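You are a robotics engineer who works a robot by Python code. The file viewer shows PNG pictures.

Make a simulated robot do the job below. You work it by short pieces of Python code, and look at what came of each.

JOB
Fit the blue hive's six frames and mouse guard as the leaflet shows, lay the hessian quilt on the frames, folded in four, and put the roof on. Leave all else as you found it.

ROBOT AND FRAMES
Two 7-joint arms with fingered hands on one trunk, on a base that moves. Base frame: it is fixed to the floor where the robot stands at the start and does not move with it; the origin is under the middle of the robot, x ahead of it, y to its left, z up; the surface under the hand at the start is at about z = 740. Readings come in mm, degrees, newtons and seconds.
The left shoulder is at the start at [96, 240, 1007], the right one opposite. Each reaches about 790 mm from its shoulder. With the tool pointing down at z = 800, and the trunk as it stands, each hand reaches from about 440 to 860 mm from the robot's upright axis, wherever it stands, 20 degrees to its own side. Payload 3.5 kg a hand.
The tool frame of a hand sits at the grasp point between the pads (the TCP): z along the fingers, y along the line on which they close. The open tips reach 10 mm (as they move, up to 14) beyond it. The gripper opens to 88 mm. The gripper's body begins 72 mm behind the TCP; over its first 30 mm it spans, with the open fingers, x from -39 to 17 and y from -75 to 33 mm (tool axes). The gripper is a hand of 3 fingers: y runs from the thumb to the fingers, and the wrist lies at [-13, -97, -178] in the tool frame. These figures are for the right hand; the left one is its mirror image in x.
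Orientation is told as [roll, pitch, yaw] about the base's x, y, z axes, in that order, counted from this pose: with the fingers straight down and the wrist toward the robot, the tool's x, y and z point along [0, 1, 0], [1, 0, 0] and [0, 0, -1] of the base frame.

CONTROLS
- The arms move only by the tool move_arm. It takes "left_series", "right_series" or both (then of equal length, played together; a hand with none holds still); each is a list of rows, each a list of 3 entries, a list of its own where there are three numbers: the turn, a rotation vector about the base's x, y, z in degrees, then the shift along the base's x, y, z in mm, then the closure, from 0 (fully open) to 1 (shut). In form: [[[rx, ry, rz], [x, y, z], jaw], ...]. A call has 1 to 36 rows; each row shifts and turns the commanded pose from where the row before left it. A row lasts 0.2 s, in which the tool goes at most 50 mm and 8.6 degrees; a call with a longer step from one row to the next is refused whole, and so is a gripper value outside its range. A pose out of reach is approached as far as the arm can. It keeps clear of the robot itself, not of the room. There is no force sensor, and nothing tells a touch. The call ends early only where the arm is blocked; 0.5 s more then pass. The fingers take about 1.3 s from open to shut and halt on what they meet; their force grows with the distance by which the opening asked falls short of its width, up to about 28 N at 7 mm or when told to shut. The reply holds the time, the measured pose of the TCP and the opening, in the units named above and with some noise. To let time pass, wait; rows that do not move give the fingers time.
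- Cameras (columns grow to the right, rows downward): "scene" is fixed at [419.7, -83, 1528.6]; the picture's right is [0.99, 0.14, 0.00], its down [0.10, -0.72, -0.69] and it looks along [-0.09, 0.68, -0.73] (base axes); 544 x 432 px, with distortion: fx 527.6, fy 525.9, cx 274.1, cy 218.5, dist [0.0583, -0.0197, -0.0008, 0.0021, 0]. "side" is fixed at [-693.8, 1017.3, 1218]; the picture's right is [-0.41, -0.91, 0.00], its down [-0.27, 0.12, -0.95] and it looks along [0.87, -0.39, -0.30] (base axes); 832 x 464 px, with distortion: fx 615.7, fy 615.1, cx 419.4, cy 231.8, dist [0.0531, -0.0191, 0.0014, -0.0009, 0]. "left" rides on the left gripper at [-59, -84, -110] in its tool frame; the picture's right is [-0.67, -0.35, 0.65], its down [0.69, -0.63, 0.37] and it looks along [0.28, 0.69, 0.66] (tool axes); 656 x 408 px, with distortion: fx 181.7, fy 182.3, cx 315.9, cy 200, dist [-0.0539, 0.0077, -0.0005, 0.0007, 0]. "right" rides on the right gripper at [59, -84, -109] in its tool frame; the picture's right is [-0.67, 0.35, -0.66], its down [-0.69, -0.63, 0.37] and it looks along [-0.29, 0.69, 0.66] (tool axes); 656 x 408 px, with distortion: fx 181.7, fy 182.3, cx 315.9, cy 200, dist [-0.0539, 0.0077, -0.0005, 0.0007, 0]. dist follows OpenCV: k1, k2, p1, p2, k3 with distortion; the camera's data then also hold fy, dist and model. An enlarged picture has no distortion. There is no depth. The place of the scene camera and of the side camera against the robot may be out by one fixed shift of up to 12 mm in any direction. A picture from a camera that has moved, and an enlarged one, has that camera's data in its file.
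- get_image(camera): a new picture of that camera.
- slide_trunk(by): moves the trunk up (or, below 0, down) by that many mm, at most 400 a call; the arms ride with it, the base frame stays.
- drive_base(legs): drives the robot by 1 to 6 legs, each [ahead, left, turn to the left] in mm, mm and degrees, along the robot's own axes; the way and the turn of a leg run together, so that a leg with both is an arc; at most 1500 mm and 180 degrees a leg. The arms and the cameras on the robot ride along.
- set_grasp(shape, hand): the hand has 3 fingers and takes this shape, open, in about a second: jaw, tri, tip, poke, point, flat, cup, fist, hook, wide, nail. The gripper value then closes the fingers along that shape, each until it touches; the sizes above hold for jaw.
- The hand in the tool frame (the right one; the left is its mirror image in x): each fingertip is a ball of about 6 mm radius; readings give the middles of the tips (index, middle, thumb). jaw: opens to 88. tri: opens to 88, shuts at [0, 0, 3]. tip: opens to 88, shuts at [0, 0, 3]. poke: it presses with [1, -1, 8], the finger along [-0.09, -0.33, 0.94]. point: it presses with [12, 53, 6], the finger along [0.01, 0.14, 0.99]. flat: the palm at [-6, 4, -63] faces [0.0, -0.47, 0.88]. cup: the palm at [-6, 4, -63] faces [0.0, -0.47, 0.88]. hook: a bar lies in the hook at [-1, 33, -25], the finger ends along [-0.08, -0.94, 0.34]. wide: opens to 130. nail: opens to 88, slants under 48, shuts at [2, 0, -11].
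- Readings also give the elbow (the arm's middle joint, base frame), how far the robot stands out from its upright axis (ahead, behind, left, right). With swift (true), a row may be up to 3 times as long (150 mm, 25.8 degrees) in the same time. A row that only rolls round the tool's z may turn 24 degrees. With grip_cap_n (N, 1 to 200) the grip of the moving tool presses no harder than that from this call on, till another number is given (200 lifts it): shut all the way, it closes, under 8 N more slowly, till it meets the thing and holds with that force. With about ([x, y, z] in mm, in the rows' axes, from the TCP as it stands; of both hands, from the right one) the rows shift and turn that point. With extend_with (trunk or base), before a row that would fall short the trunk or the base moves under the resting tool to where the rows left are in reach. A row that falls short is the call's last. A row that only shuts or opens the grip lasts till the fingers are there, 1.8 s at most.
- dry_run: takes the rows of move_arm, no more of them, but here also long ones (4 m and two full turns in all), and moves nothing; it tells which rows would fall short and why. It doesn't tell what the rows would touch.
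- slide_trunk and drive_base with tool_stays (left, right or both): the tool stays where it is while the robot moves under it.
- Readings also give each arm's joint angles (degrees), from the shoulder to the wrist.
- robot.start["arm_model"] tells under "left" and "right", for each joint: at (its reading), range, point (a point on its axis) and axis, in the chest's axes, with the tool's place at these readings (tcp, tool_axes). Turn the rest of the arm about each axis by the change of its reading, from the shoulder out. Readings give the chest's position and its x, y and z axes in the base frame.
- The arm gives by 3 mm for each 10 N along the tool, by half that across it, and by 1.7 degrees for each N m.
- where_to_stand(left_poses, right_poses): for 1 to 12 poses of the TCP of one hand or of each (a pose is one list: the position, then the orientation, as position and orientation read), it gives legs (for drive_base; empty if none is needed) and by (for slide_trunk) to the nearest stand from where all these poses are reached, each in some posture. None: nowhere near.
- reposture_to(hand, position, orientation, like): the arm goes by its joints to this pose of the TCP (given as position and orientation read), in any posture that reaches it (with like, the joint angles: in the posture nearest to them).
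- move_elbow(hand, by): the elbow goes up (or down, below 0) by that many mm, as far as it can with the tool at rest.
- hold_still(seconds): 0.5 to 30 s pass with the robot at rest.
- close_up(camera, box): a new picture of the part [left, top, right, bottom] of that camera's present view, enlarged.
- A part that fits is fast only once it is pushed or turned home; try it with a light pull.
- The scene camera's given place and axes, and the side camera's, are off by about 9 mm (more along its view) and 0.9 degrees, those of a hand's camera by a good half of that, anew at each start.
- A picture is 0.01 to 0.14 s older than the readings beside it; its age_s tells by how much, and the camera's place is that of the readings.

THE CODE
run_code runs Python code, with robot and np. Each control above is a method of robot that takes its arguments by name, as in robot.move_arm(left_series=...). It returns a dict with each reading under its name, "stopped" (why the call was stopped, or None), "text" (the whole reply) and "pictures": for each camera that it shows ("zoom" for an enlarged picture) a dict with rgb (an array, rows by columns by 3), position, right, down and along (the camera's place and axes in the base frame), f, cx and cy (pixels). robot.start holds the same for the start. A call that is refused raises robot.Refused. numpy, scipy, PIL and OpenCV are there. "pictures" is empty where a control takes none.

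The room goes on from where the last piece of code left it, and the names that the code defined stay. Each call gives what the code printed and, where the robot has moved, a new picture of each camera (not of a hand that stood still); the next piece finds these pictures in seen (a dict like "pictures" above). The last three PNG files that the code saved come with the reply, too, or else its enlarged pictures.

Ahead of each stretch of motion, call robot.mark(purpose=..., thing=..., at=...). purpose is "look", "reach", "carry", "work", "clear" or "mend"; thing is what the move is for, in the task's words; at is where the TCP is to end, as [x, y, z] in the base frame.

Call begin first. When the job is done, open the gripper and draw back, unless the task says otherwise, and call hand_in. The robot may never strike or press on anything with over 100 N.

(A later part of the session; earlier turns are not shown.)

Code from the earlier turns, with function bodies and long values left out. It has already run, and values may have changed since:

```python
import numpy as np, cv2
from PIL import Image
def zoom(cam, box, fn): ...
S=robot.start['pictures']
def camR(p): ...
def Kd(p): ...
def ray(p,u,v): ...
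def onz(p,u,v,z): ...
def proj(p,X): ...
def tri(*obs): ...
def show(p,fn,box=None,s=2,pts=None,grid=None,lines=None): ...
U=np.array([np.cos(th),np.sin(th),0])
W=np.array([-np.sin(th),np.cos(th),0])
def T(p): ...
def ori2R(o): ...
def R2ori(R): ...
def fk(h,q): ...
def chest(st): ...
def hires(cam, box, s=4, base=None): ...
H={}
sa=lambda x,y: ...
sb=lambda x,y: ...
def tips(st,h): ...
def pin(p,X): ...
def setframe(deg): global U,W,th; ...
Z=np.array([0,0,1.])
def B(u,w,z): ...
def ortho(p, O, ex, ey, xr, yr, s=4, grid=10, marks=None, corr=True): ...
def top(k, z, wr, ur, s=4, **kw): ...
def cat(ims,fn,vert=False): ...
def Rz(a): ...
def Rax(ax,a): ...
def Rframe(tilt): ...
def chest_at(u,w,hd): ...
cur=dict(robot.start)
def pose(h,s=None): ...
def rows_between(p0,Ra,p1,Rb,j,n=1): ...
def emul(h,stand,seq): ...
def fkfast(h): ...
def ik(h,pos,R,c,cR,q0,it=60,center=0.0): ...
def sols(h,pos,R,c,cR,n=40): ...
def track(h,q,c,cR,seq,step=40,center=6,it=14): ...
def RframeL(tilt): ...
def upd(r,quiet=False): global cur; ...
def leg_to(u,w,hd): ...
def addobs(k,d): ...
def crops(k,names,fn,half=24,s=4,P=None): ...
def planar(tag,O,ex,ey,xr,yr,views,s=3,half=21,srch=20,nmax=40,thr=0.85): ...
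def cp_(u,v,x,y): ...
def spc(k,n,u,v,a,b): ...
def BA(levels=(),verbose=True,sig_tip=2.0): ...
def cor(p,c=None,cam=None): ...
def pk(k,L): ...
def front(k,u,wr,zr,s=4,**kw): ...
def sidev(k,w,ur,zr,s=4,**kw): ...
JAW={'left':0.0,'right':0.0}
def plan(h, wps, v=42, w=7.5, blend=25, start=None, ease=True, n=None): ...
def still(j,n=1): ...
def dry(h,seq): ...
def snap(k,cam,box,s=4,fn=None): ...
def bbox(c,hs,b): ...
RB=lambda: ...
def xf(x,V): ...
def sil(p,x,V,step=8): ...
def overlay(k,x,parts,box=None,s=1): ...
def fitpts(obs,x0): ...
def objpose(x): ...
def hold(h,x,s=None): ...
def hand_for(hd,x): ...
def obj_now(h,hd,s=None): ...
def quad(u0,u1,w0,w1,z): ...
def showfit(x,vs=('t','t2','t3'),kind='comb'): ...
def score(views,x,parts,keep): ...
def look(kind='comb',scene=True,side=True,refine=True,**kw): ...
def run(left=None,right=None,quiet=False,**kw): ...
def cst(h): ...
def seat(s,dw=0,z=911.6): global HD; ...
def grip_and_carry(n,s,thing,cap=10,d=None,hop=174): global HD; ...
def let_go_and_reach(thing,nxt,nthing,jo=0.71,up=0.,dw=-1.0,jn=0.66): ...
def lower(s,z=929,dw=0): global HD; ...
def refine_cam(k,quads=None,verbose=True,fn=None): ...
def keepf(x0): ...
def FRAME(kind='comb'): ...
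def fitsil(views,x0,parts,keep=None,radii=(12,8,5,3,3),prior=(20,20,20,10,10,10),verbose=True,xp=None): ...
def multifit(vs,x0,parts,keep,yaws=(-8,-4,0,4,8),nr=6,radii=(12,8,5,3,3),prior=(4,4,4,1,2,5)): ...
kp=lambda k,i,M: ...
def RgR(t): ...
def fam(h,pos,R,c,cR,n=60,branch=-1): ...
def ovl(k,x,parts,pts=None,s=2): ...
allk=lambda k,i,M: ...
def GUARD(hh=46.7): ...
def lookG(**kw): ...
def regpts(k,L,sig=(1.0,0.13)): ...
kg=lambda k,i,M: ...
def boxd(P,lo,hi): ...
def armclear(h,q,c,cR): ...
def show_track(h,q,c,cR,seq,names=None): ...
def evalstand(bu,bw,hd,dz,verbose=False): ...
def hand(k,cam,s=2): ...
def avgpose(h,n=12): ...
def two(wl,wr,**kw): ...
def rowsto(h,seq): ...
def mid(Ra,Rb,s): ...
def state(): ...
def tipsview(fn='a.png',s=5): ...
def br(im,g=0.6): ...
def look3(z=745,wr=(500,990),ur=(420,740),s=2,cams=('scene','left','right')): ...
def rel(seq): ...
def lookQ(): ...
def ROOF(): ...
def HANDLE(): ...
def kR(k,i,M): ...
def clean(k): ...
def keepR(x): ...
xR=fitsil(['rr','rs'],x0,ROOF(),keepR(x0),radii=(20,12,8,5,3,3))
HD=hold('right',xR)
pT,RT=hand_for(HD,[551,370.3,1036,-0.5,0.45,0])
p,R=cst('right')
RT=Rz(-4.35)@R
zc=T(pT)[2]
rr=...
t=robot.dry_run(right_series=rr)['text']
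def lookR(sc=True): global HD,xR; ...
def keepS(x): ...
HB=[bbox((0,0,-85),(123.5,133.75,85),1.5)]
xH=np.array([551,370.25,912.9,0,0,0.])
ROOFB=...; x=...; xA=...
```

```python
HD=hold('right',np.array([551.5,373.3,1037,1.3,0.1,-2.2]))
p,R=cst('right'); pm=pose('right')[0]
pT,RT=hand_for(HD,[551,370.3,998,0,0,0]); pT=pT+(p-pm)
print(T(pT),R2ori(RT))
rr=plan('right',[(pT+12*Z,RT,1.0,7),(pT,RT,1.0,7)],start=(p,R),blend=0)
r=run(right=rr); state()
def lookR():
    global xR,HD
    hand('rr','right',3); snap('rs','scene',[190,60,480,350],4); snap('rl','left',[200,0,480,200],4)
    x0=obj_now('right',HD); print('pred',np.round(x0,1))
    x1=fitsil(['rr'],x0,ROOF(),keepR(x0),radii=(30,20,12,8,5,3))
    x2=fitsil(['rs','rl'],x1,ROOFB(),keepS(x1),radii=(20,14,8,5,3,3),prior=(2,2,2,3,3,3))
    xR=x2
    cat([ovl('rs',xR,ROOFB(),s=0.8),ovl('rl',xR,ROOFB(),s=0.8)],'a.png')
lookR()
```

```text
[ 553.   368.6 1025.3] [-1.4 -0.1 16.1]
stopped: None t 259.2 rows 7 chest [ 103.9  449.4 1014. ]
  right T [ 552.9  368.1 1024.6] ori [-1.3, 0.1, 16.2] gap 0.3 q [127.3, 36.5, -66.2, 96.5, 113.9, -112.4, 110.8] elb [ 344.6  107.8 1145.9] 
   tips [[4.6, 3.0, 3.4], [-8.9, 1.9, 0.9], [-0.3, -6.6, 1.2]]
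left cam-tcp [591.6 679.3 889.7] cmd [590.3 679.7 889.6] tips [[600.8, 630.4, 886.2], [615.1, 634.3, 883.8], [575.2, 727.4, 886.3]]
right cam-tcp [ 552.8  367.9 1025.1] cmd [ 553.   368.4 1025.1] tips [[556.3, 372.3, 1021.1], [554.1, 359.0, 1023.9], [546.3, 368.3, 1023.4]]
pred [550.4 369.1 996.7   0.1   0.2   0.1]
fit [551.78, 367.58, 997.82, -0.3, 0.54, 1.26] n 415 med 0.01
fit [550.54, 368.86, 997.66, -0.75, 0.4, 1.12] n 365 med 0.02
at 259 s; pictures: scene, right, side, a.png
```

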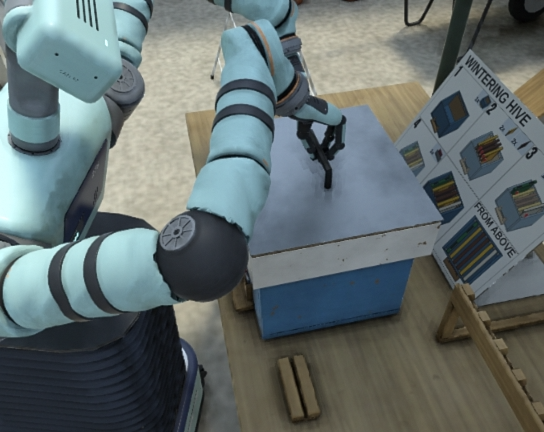

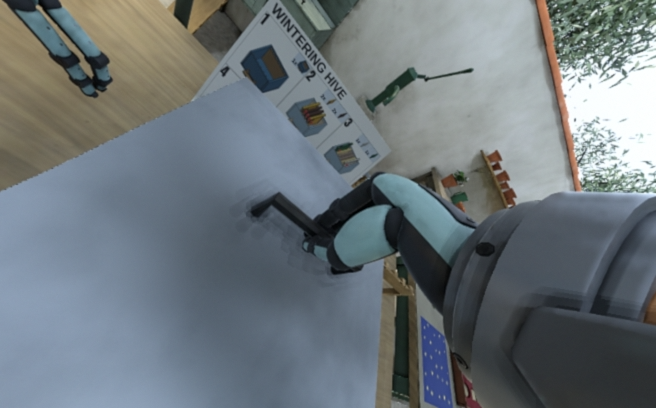

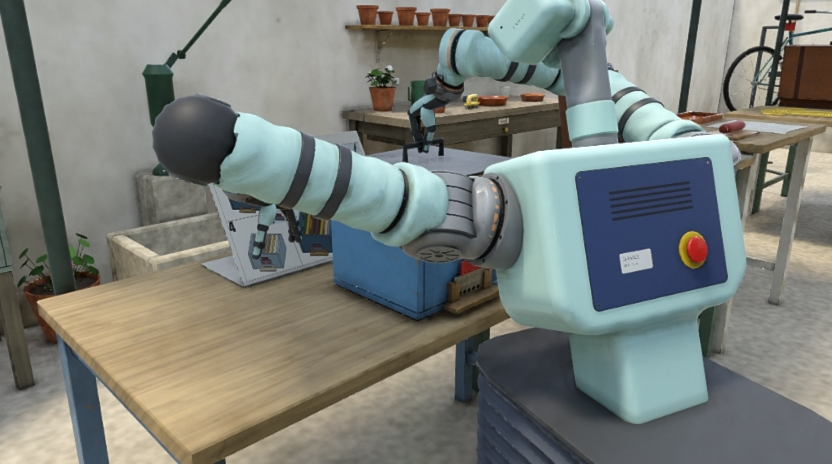

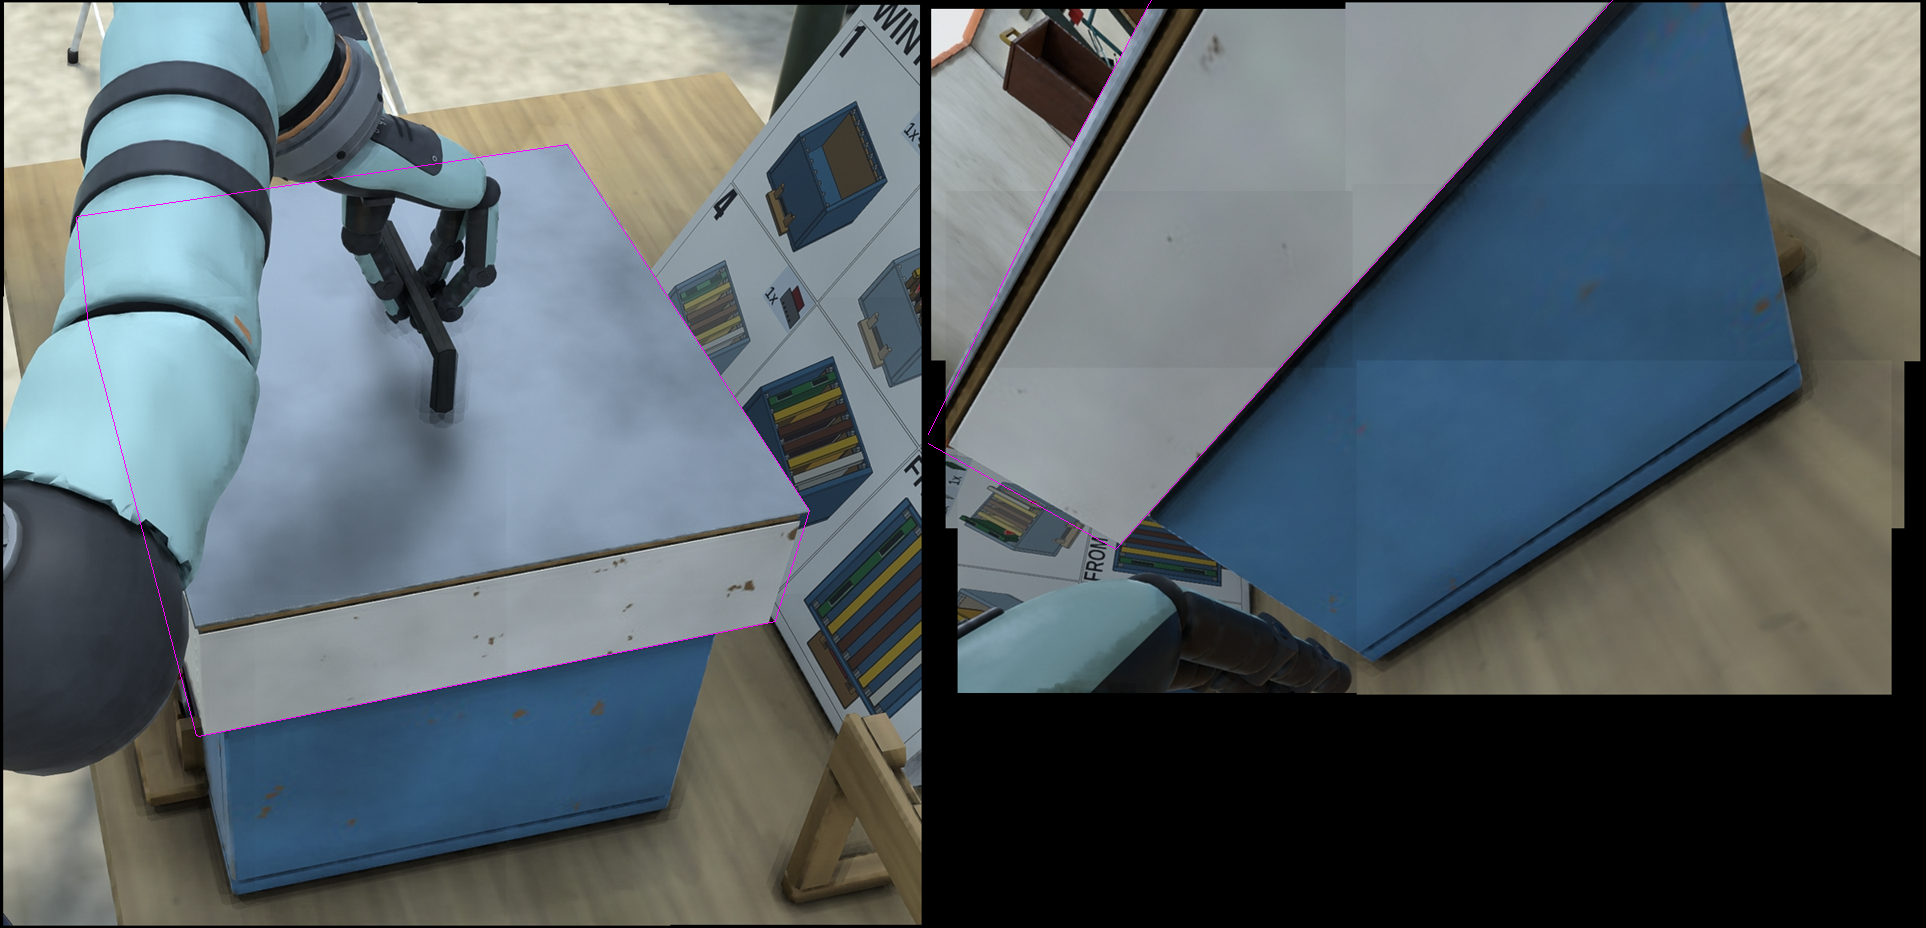

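```python
rv=(0.35*U-0.3*W-0.8*Z)
rr=[[(rv*0.6).tolist(),(1.4*W+0.3*U-2*Z).tolist(),1.0],[(rv*0.4).tolist(),(0.8*W+0.2*U-4*Z).tolist(),1.0]]+[[[0,0,0],(-dz*Z).tolist(),1.0] for dz in (5,5,6,5)]
HD=hold('right',xR)
r=run(right=rr); state(); lookR()
```

```text
stopped: None t 260.9 rows 6 chest [ 106.1  449.1 1013.5]
  right T [553.  370.4 998.2] ori [-1.0, -0.2, 15.1] gap 0.3 q [124.5, 35.7, -66.8, 99.1, 110.2, -111.8, 114.0] elb [ 350.8  102.4 1128.6] 
   tips [[4.9, 1.8, 3.0], [-8.9, 1.9, 0.9], [-0.3, -6.6, 1.2]]
left cam-tcp [591.5 679.4 889.9] cmd [590.3 679.7 889.6] tips [[600.5, 630.4, 886.4], [614.8, 634.4, 884.0], [574.9, 727.4, 886.5]]
right cam-tcp [552.7 369.7 999.1] cmd [553.3 370.5 998.1] tips [[555.3, 375.0, 995.1], [554.0, 361.3, 997.5], [546.4, 370.7, 997.0]]
pred [550.8 371.3 971.2  -0.5   0.1   0. ]
fit [553.9, 370.75, 971.91, -0.29, 0.03, 0.29] n 396 med 0.01
fit [551.63, 371.57, 971.75, -0.16, -0.06, 0.25] n 411 med 0.03
at 261 s; pictures: scene, right, side, a.png
```

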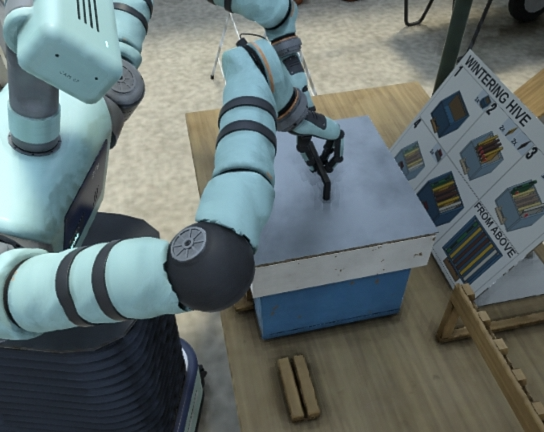

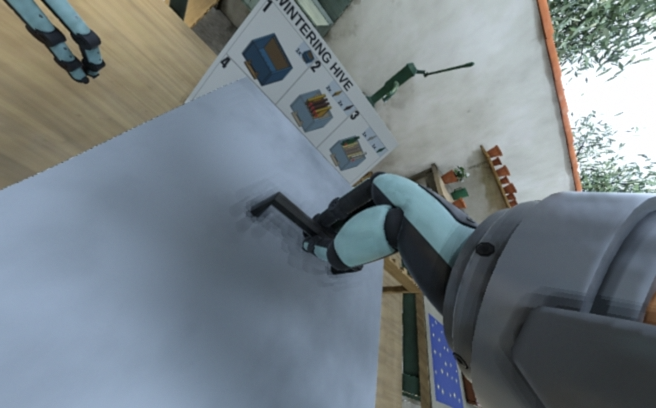

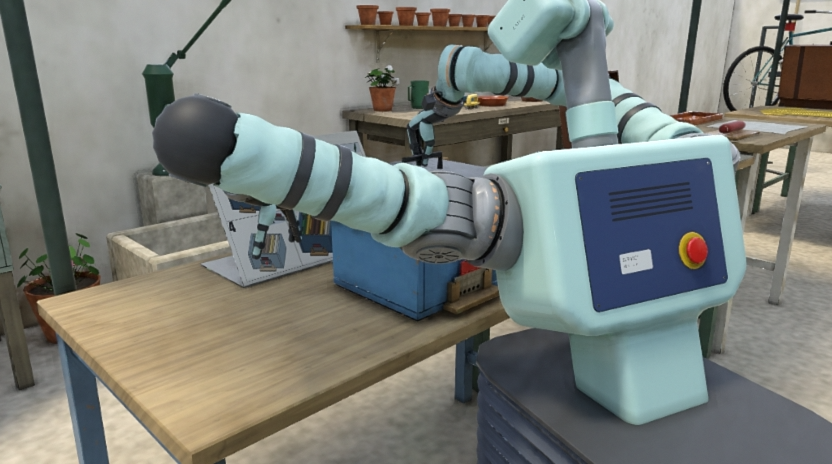

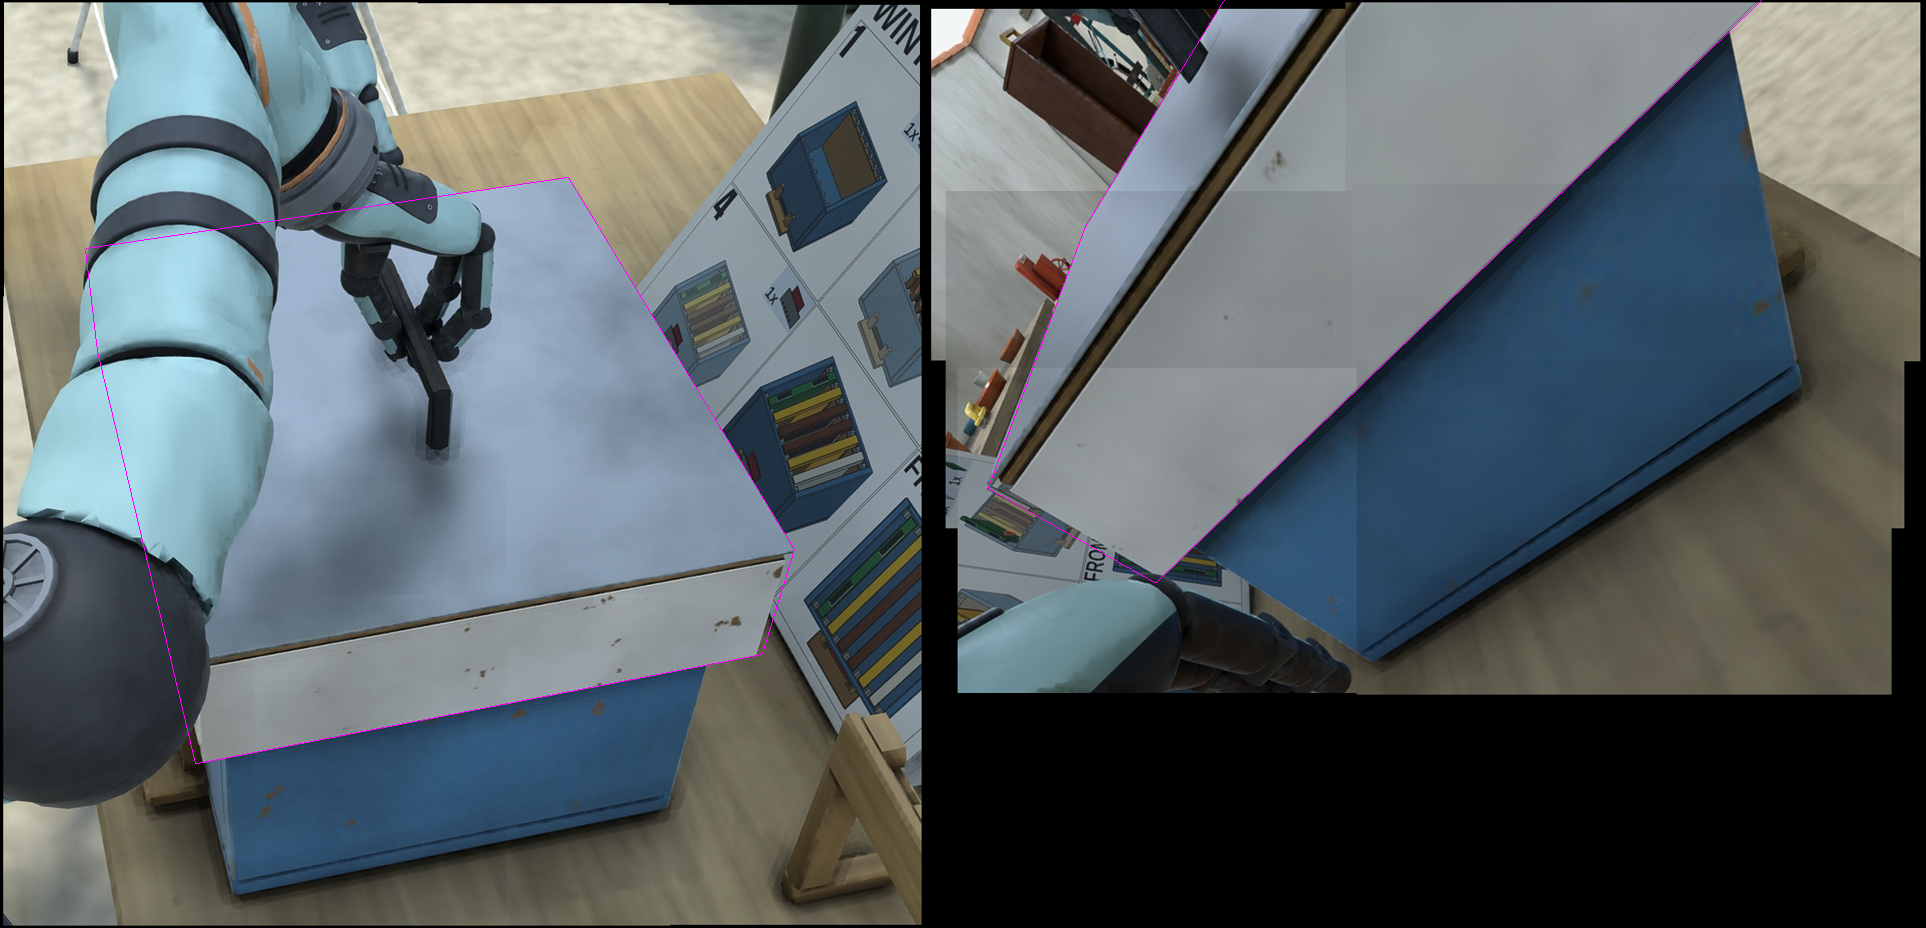

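```python
HD=hold('right',xR)
rr=[[[0,0,0],(-dz*Z-0.3*W).tolist(),1.0] for dz in (4,6,4)]
r=run(right=rr); state(); lookR()
```

```text
stopped: None t 262.0 rows 3 chest [ 105.   448.7 1012.2]
  right T [551.1 369.5 986.8] ori [-1.0, -0.2, 15.1] gap 0.2 q [123.2, 35.8, -67.4, 100.2, 108.5, -111.0, 114.3] elb [ 352.7  105.6 1120.7] 
   tips [[5.0, -0.2, 3.4], [-10.6, -0.1, 1.1], [-0.5, -3.2, 0.5]]
left cam-tcp [591.2 679.4 889.7] cmd [590.3 679.7 889.6] tips [[600.5, 630.6, 886.2], [614.8, 634.5, 883.8], [574.8, 727.6, 886.3]]
right cam-tcp [553.3 368.5 986.2] cmd [552.7 369.6 984.9] tips [[551.4, 374.4, 983.3], [549.9, 359.0, 985.9], [547.9, 369.3, 986.3]]
pred [549.7 370.7 960.3  -0.2  -0.1   0.2]
fit [553.05, 369.67, 971.72, 0.1, 0.06, 0.43] n 546 med 0.0
fit [551.35, 371.61, 971.85, -0.17, -0.06, 0.29] n 415 med 0.05
at 262 s; pictures: scene, right, side, a.png
```

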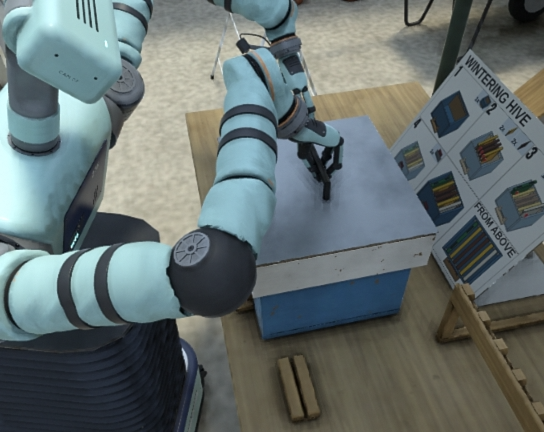

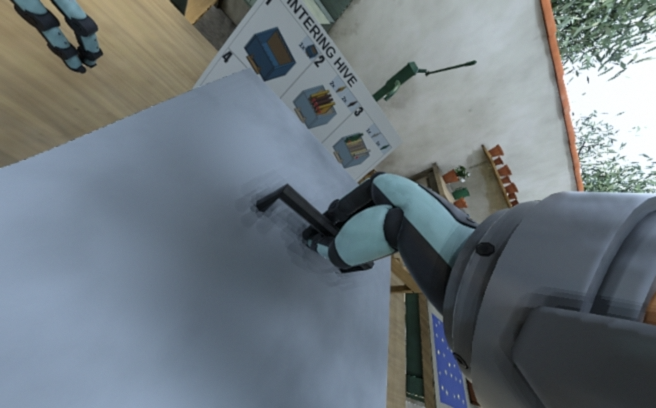

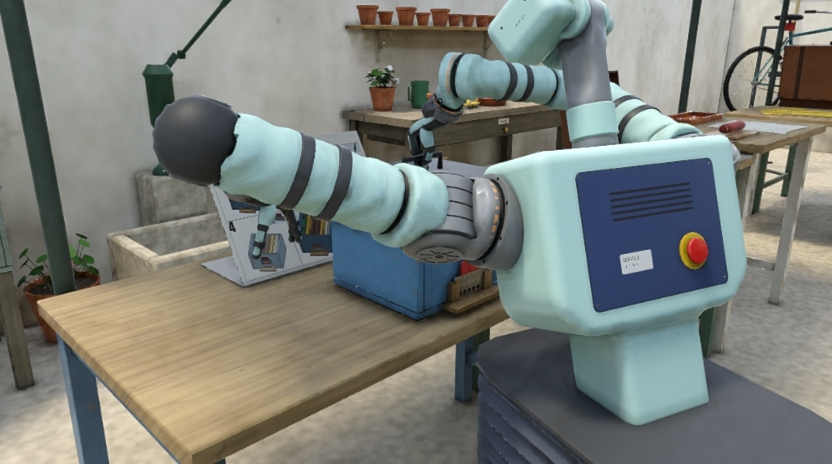

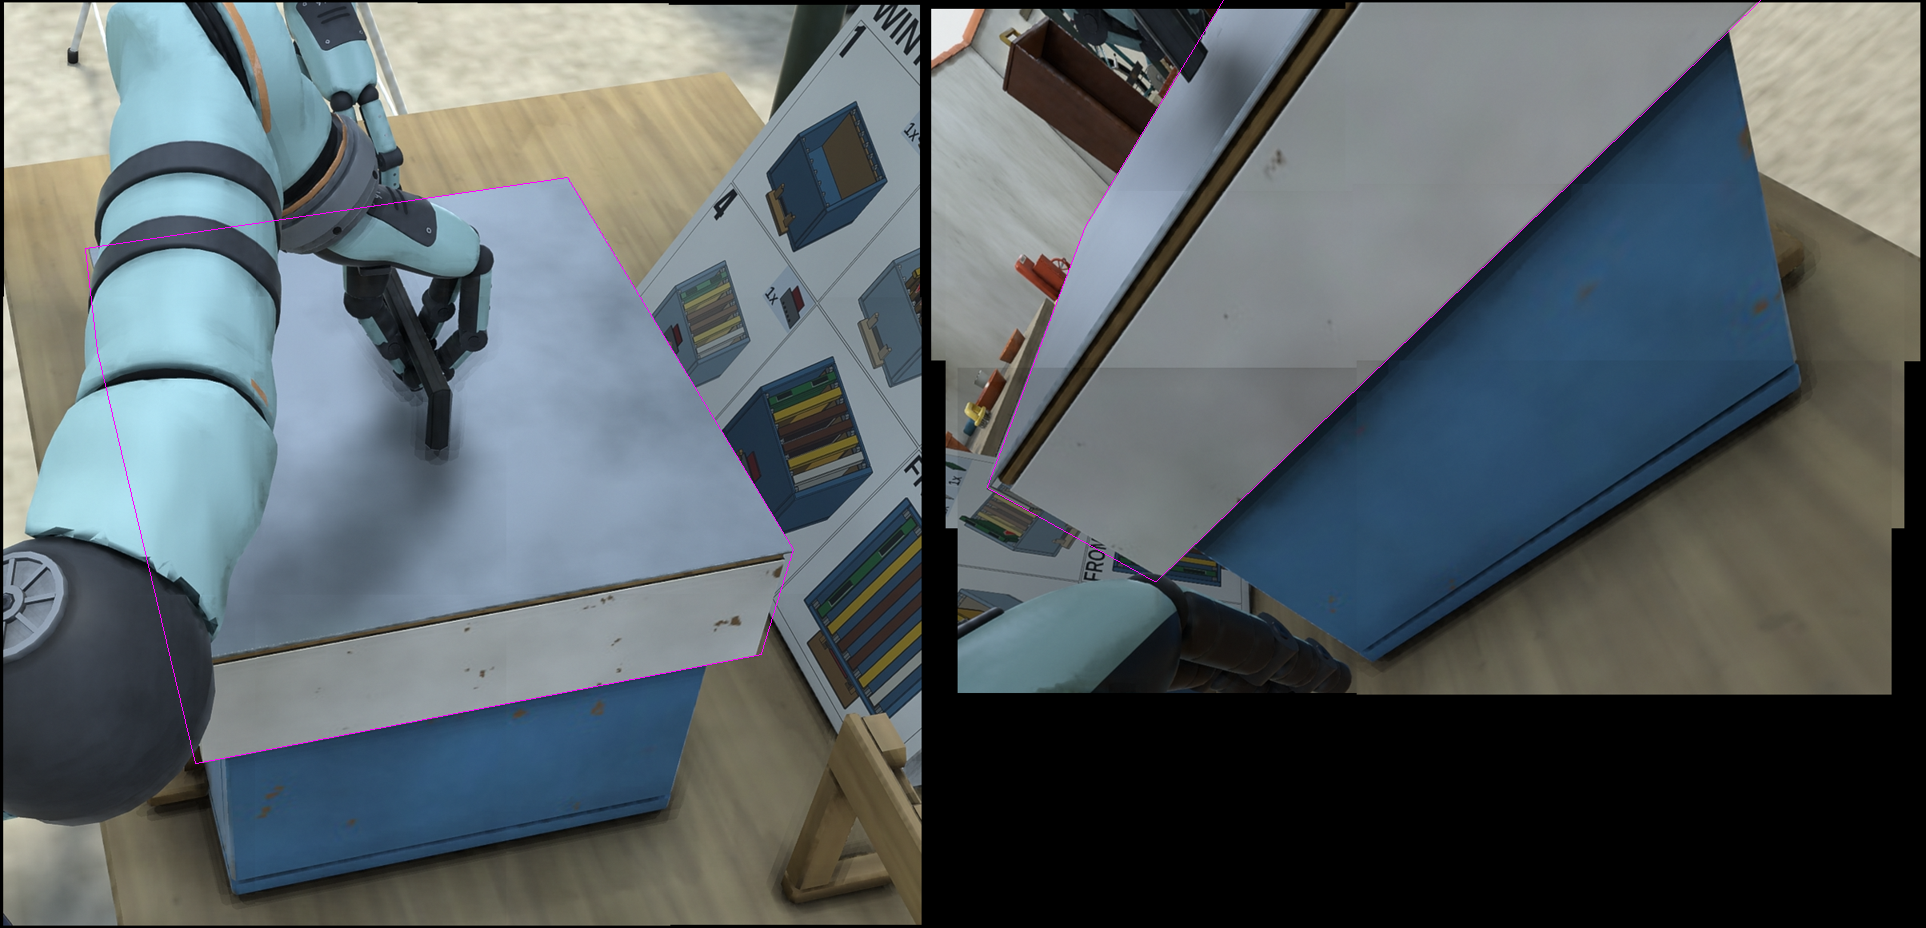

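```python
p,R=cst('right'); pl,Rl=cst('left')
eR=B(420,190,1070)
robot.mark(purpose='clear',thing='roof',at=eR.tolist())
JAW['right']=0.35
ll,rr=two([(B(560,700,930),Rax(W,-8)@Rz(8)@Rl,0.0),(B(480,730,960),Rax(W,-20)@Rz(25)@Rl,0.0)],[(p+72*Z,R,0.2,22),(eR,Rz(-8)@R,0.0,32)],blend=18)
rr=still(0.35)+rr; ll=still(0.0)+ll
t=robot.dry_run(left_series=ll,right_series=rr)['text']; print(len(rr),t)
if 'every row' in t:
    r=run(left=ll,right=rr); JAW['right']=0.0
    snap('rs','scene',[190,60,480,350],4); snap('rl','left',[160,0,480,220],3); snap('qs','side',[300,130,540,330],5)
    x2=fitsil(['rs','rl'],xR,ROOFB(),keepR(xR),radii=(14,8,5,3,3),prior=(2,2,2,3,3,3))
    Image.fromarray(H['rs']['rgb']).save('a.png'); Image.fromarray(H['qs']['rgb']).save('b.png'); br(H['rl']['rgb'],0.8).save('c.png')
```

```text
13 left hand would fall short: row 10, 11, 12, 13 (row 10: joint 2 at its end (1 is at the shoulder); short by 12.0 mm and 3.0 degrees; another posture of the arm reaches the last pose; with extend_with the robot looks for a place from which the rows are in reach)
left fingertips at the last pose, as now bent (base frame): [[230.0, 824.0, 968.0], [237.0, 839.0, 970.0], [146.0, 875.0, 947.0]]
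right fingertips at the last pose, as now bent (base frame): [[324.0, 332.0, 1066.0], [326.0, 318.0, 1069.0], [322.0, 326.0, 1069.0]]
at 262 s; pictures: scene, side
```

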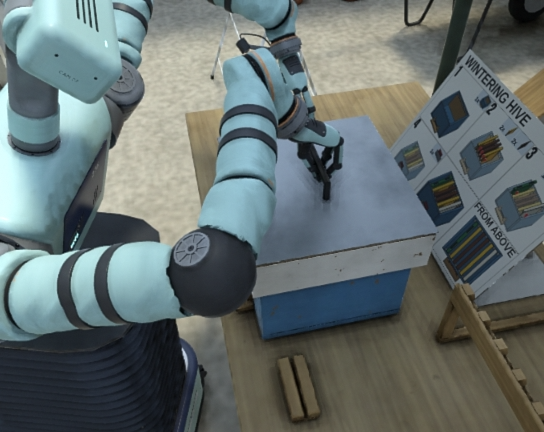

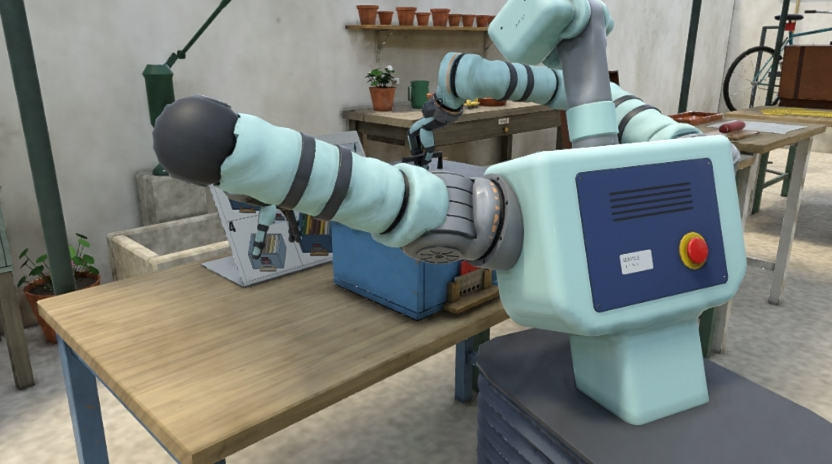

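```python
JAW['right']=0.35
rr=still(0.35)+plan('right',[(p+72*Z,R,0.2,22),(eR,Rz(-8)@R,0.0,32)],start=(p,R),blend=18)
t=robot.dry_run(right_series=rr)['text']; print(len(rr),t)
if 'every row' in t:
    r=run(right=rr); JAW['right']=0.0
    snap('rs','scene',[190,60,480,350],4); snap('rl','left',[200,0,480,200],4); snap('qs','side',[320,140,530,330],5)
    x2=fitsil(['rs','rl'],xR,ROOFB(),keepR(xR),radii=(14,8,5,3,3),prior=(2,2,2,3,3,3))
    Image.fromarray(H['rs']['rgb']).save('a.png'); Image.fromarray(H['qs']['rgb']).save('b.png')
```

```text
13 every row is in reach
right fingertips at the last pose, as now bent (base frame): [[324.0, 332.0, 1066.0], [326.0, 318.0, 1069.0], [322.0, 326.0, 1069.0]]
stopped: None t 266.3 rows 13 chest [ 104.6  449.  1013. ]
  right T [ 418.7  190.5 1070.2] ori [-1.1, -0.2, 7.4] gap 86.7 q [128.6, 77.5, -60.0, 125.4, 135.2, -118.0, 113.4] elb [ 190.6  -36.4 1163.8] 
   tips [[4.9, 45.9, 3.6], [-9.2, 49.7, 2.8], [-0.2, -49.5, 1.0]]
fit [551.34, 371.81, 971.73, -0.14, -0.06, 0.28] n 507 med 0.42
at 266 s; pictures: scene, right, side, a.png, b.png
```

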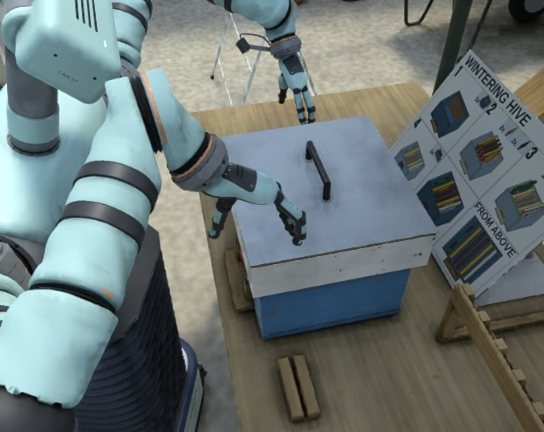

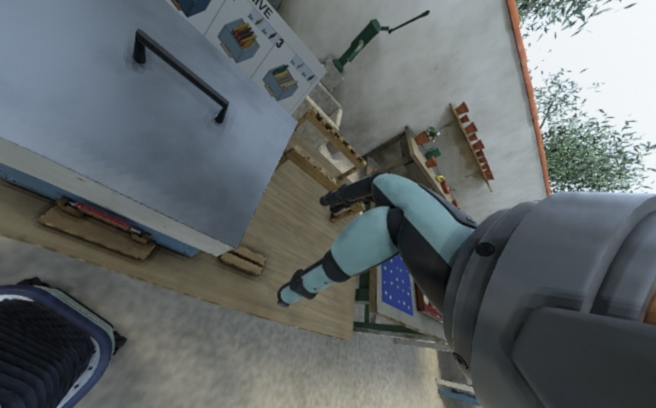

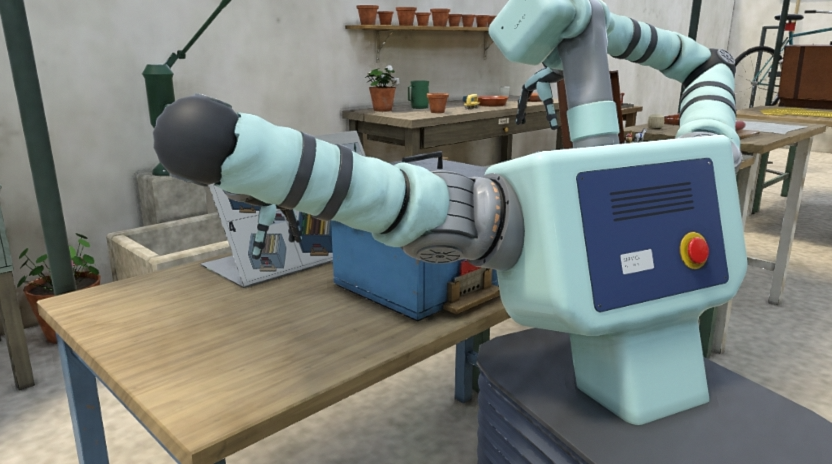

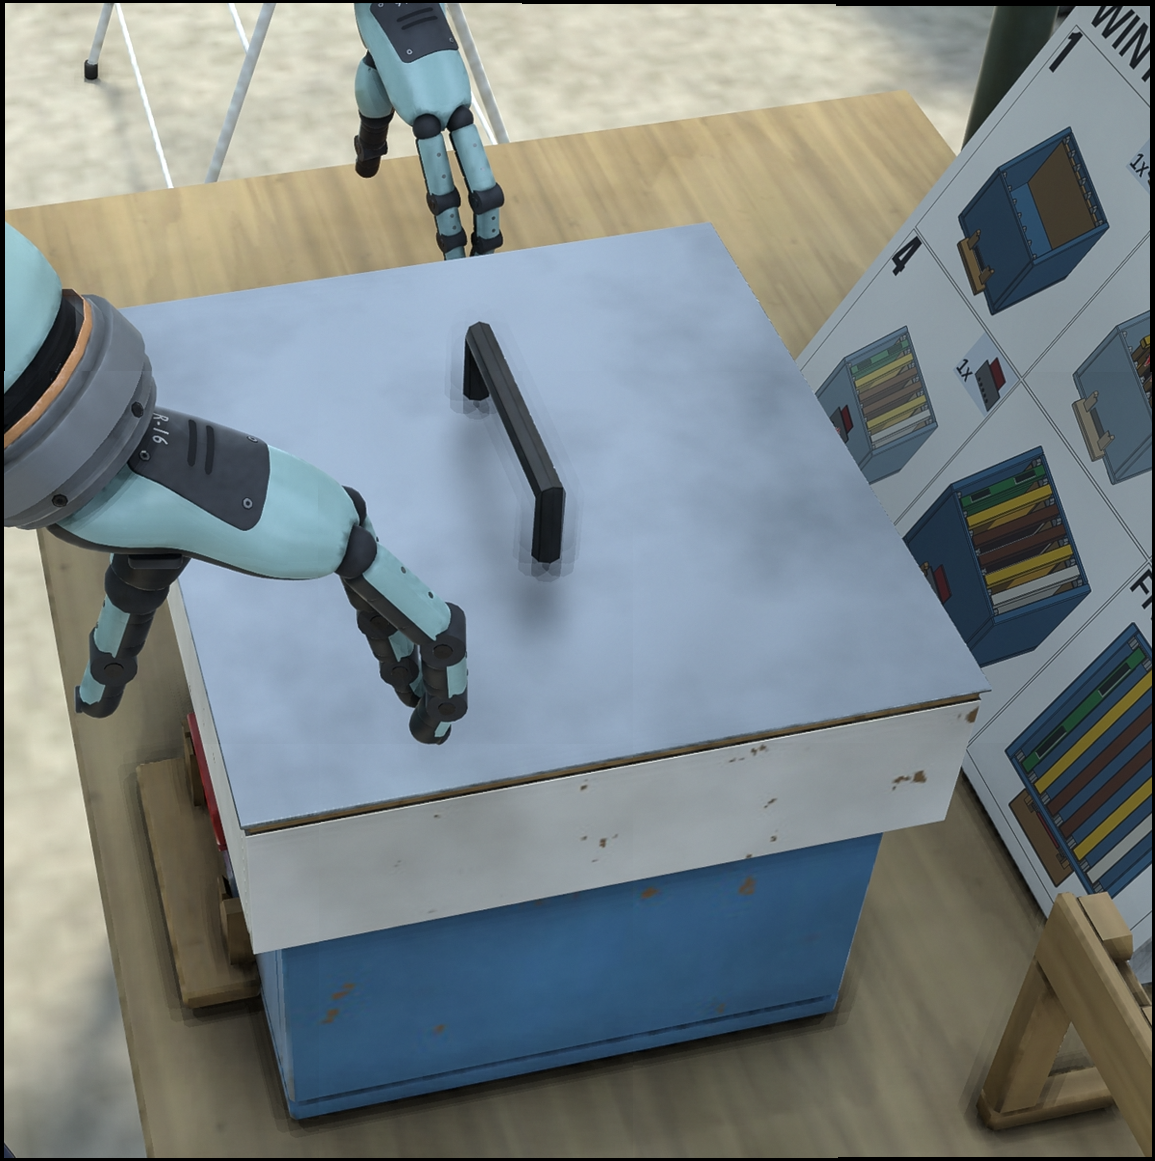

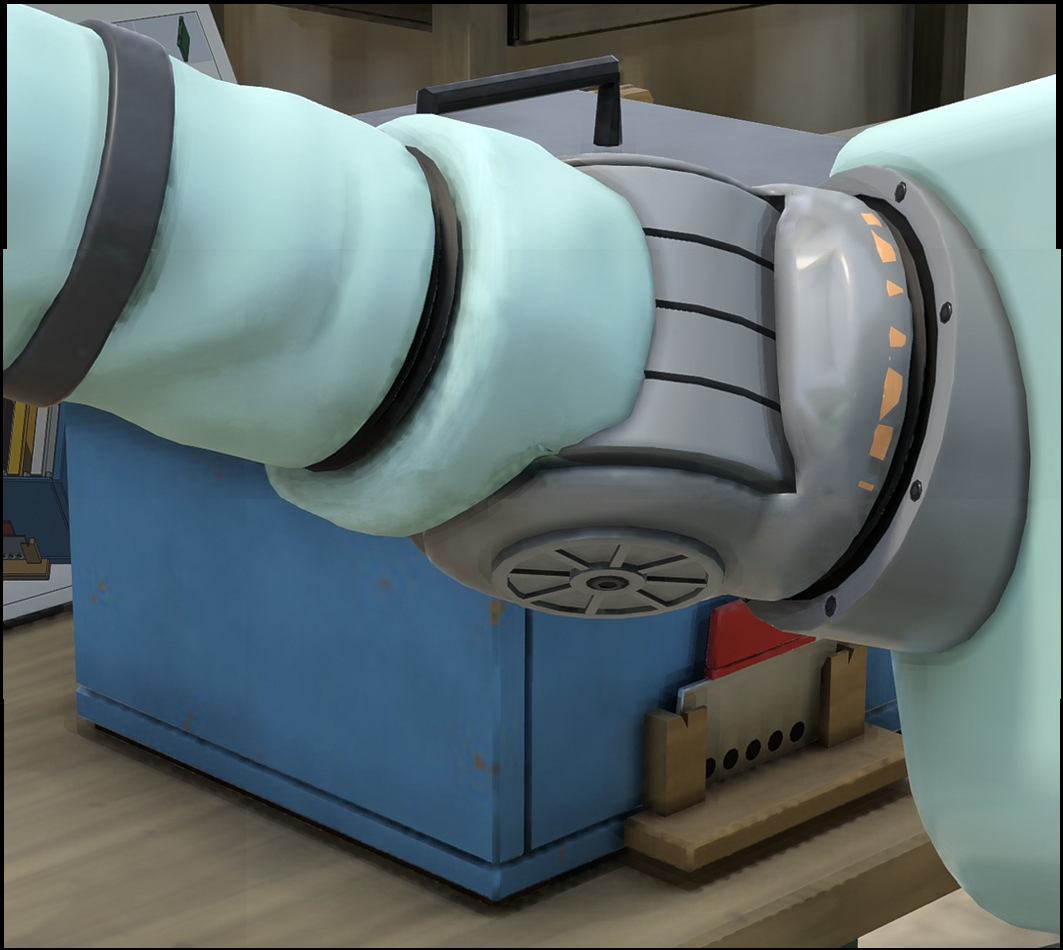

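```python
x,y,a=cur['robot x, y, heading']
robot.mark(purpose='clear',thing='roof',at=(pose('right')[0]-220*U).tolist())
l=Rz(-a)@(-220*U)
r=robot.drive_base(legs=[[round(float(l[0]),1),round(float(l[1]),1),0.0]]); upd(r); print(r['stopped'])
snap('rs','scene',[190,60,480,350],4); hand('rr','right',3); snap('rl','left',[170,0,480,220],4)
br(H['rr']['rgb'][:800,:1300],0.8).save('a.png'); br(H['rl']['rgb'],0.8).save('b.png')
s0=S['scene']['rgb']; s1=robot.get_image(camera='scene')['pictures']['scene']['rgb']
Image.fromarray(np.hstack([s0,s1])).resize((1632,648),Image.LANCZOS).save('c.png')
```

```text
stopped: None t 268.4
left T [370.9 677.3 889.4] ori [0.2, -0.3, -51.5] gap 84.9 q [72.5, 119.4, -61.1, 115.3, 153.4, -57.1, -35.3] elb [ 108.3  916.4 1126.1]
right T [ 198.4  187.6 1070.3] ori [-1.1, -0.4, 7.2] gap 86.7 q [128.7, 77.6, -59.9, 125.5, 135.1, -118.0, 113.4] elb [ -29.7  -40.5 1162.7]
base [-177.1  464.3] -18.7 chest [-115.6  446.  1013.4] [0.9471, 0.0375, -0.3188] [-104.0, 351.0]
None
at 268 s; pictures: scene, right, left, side, a.png, b.png, c.png
```

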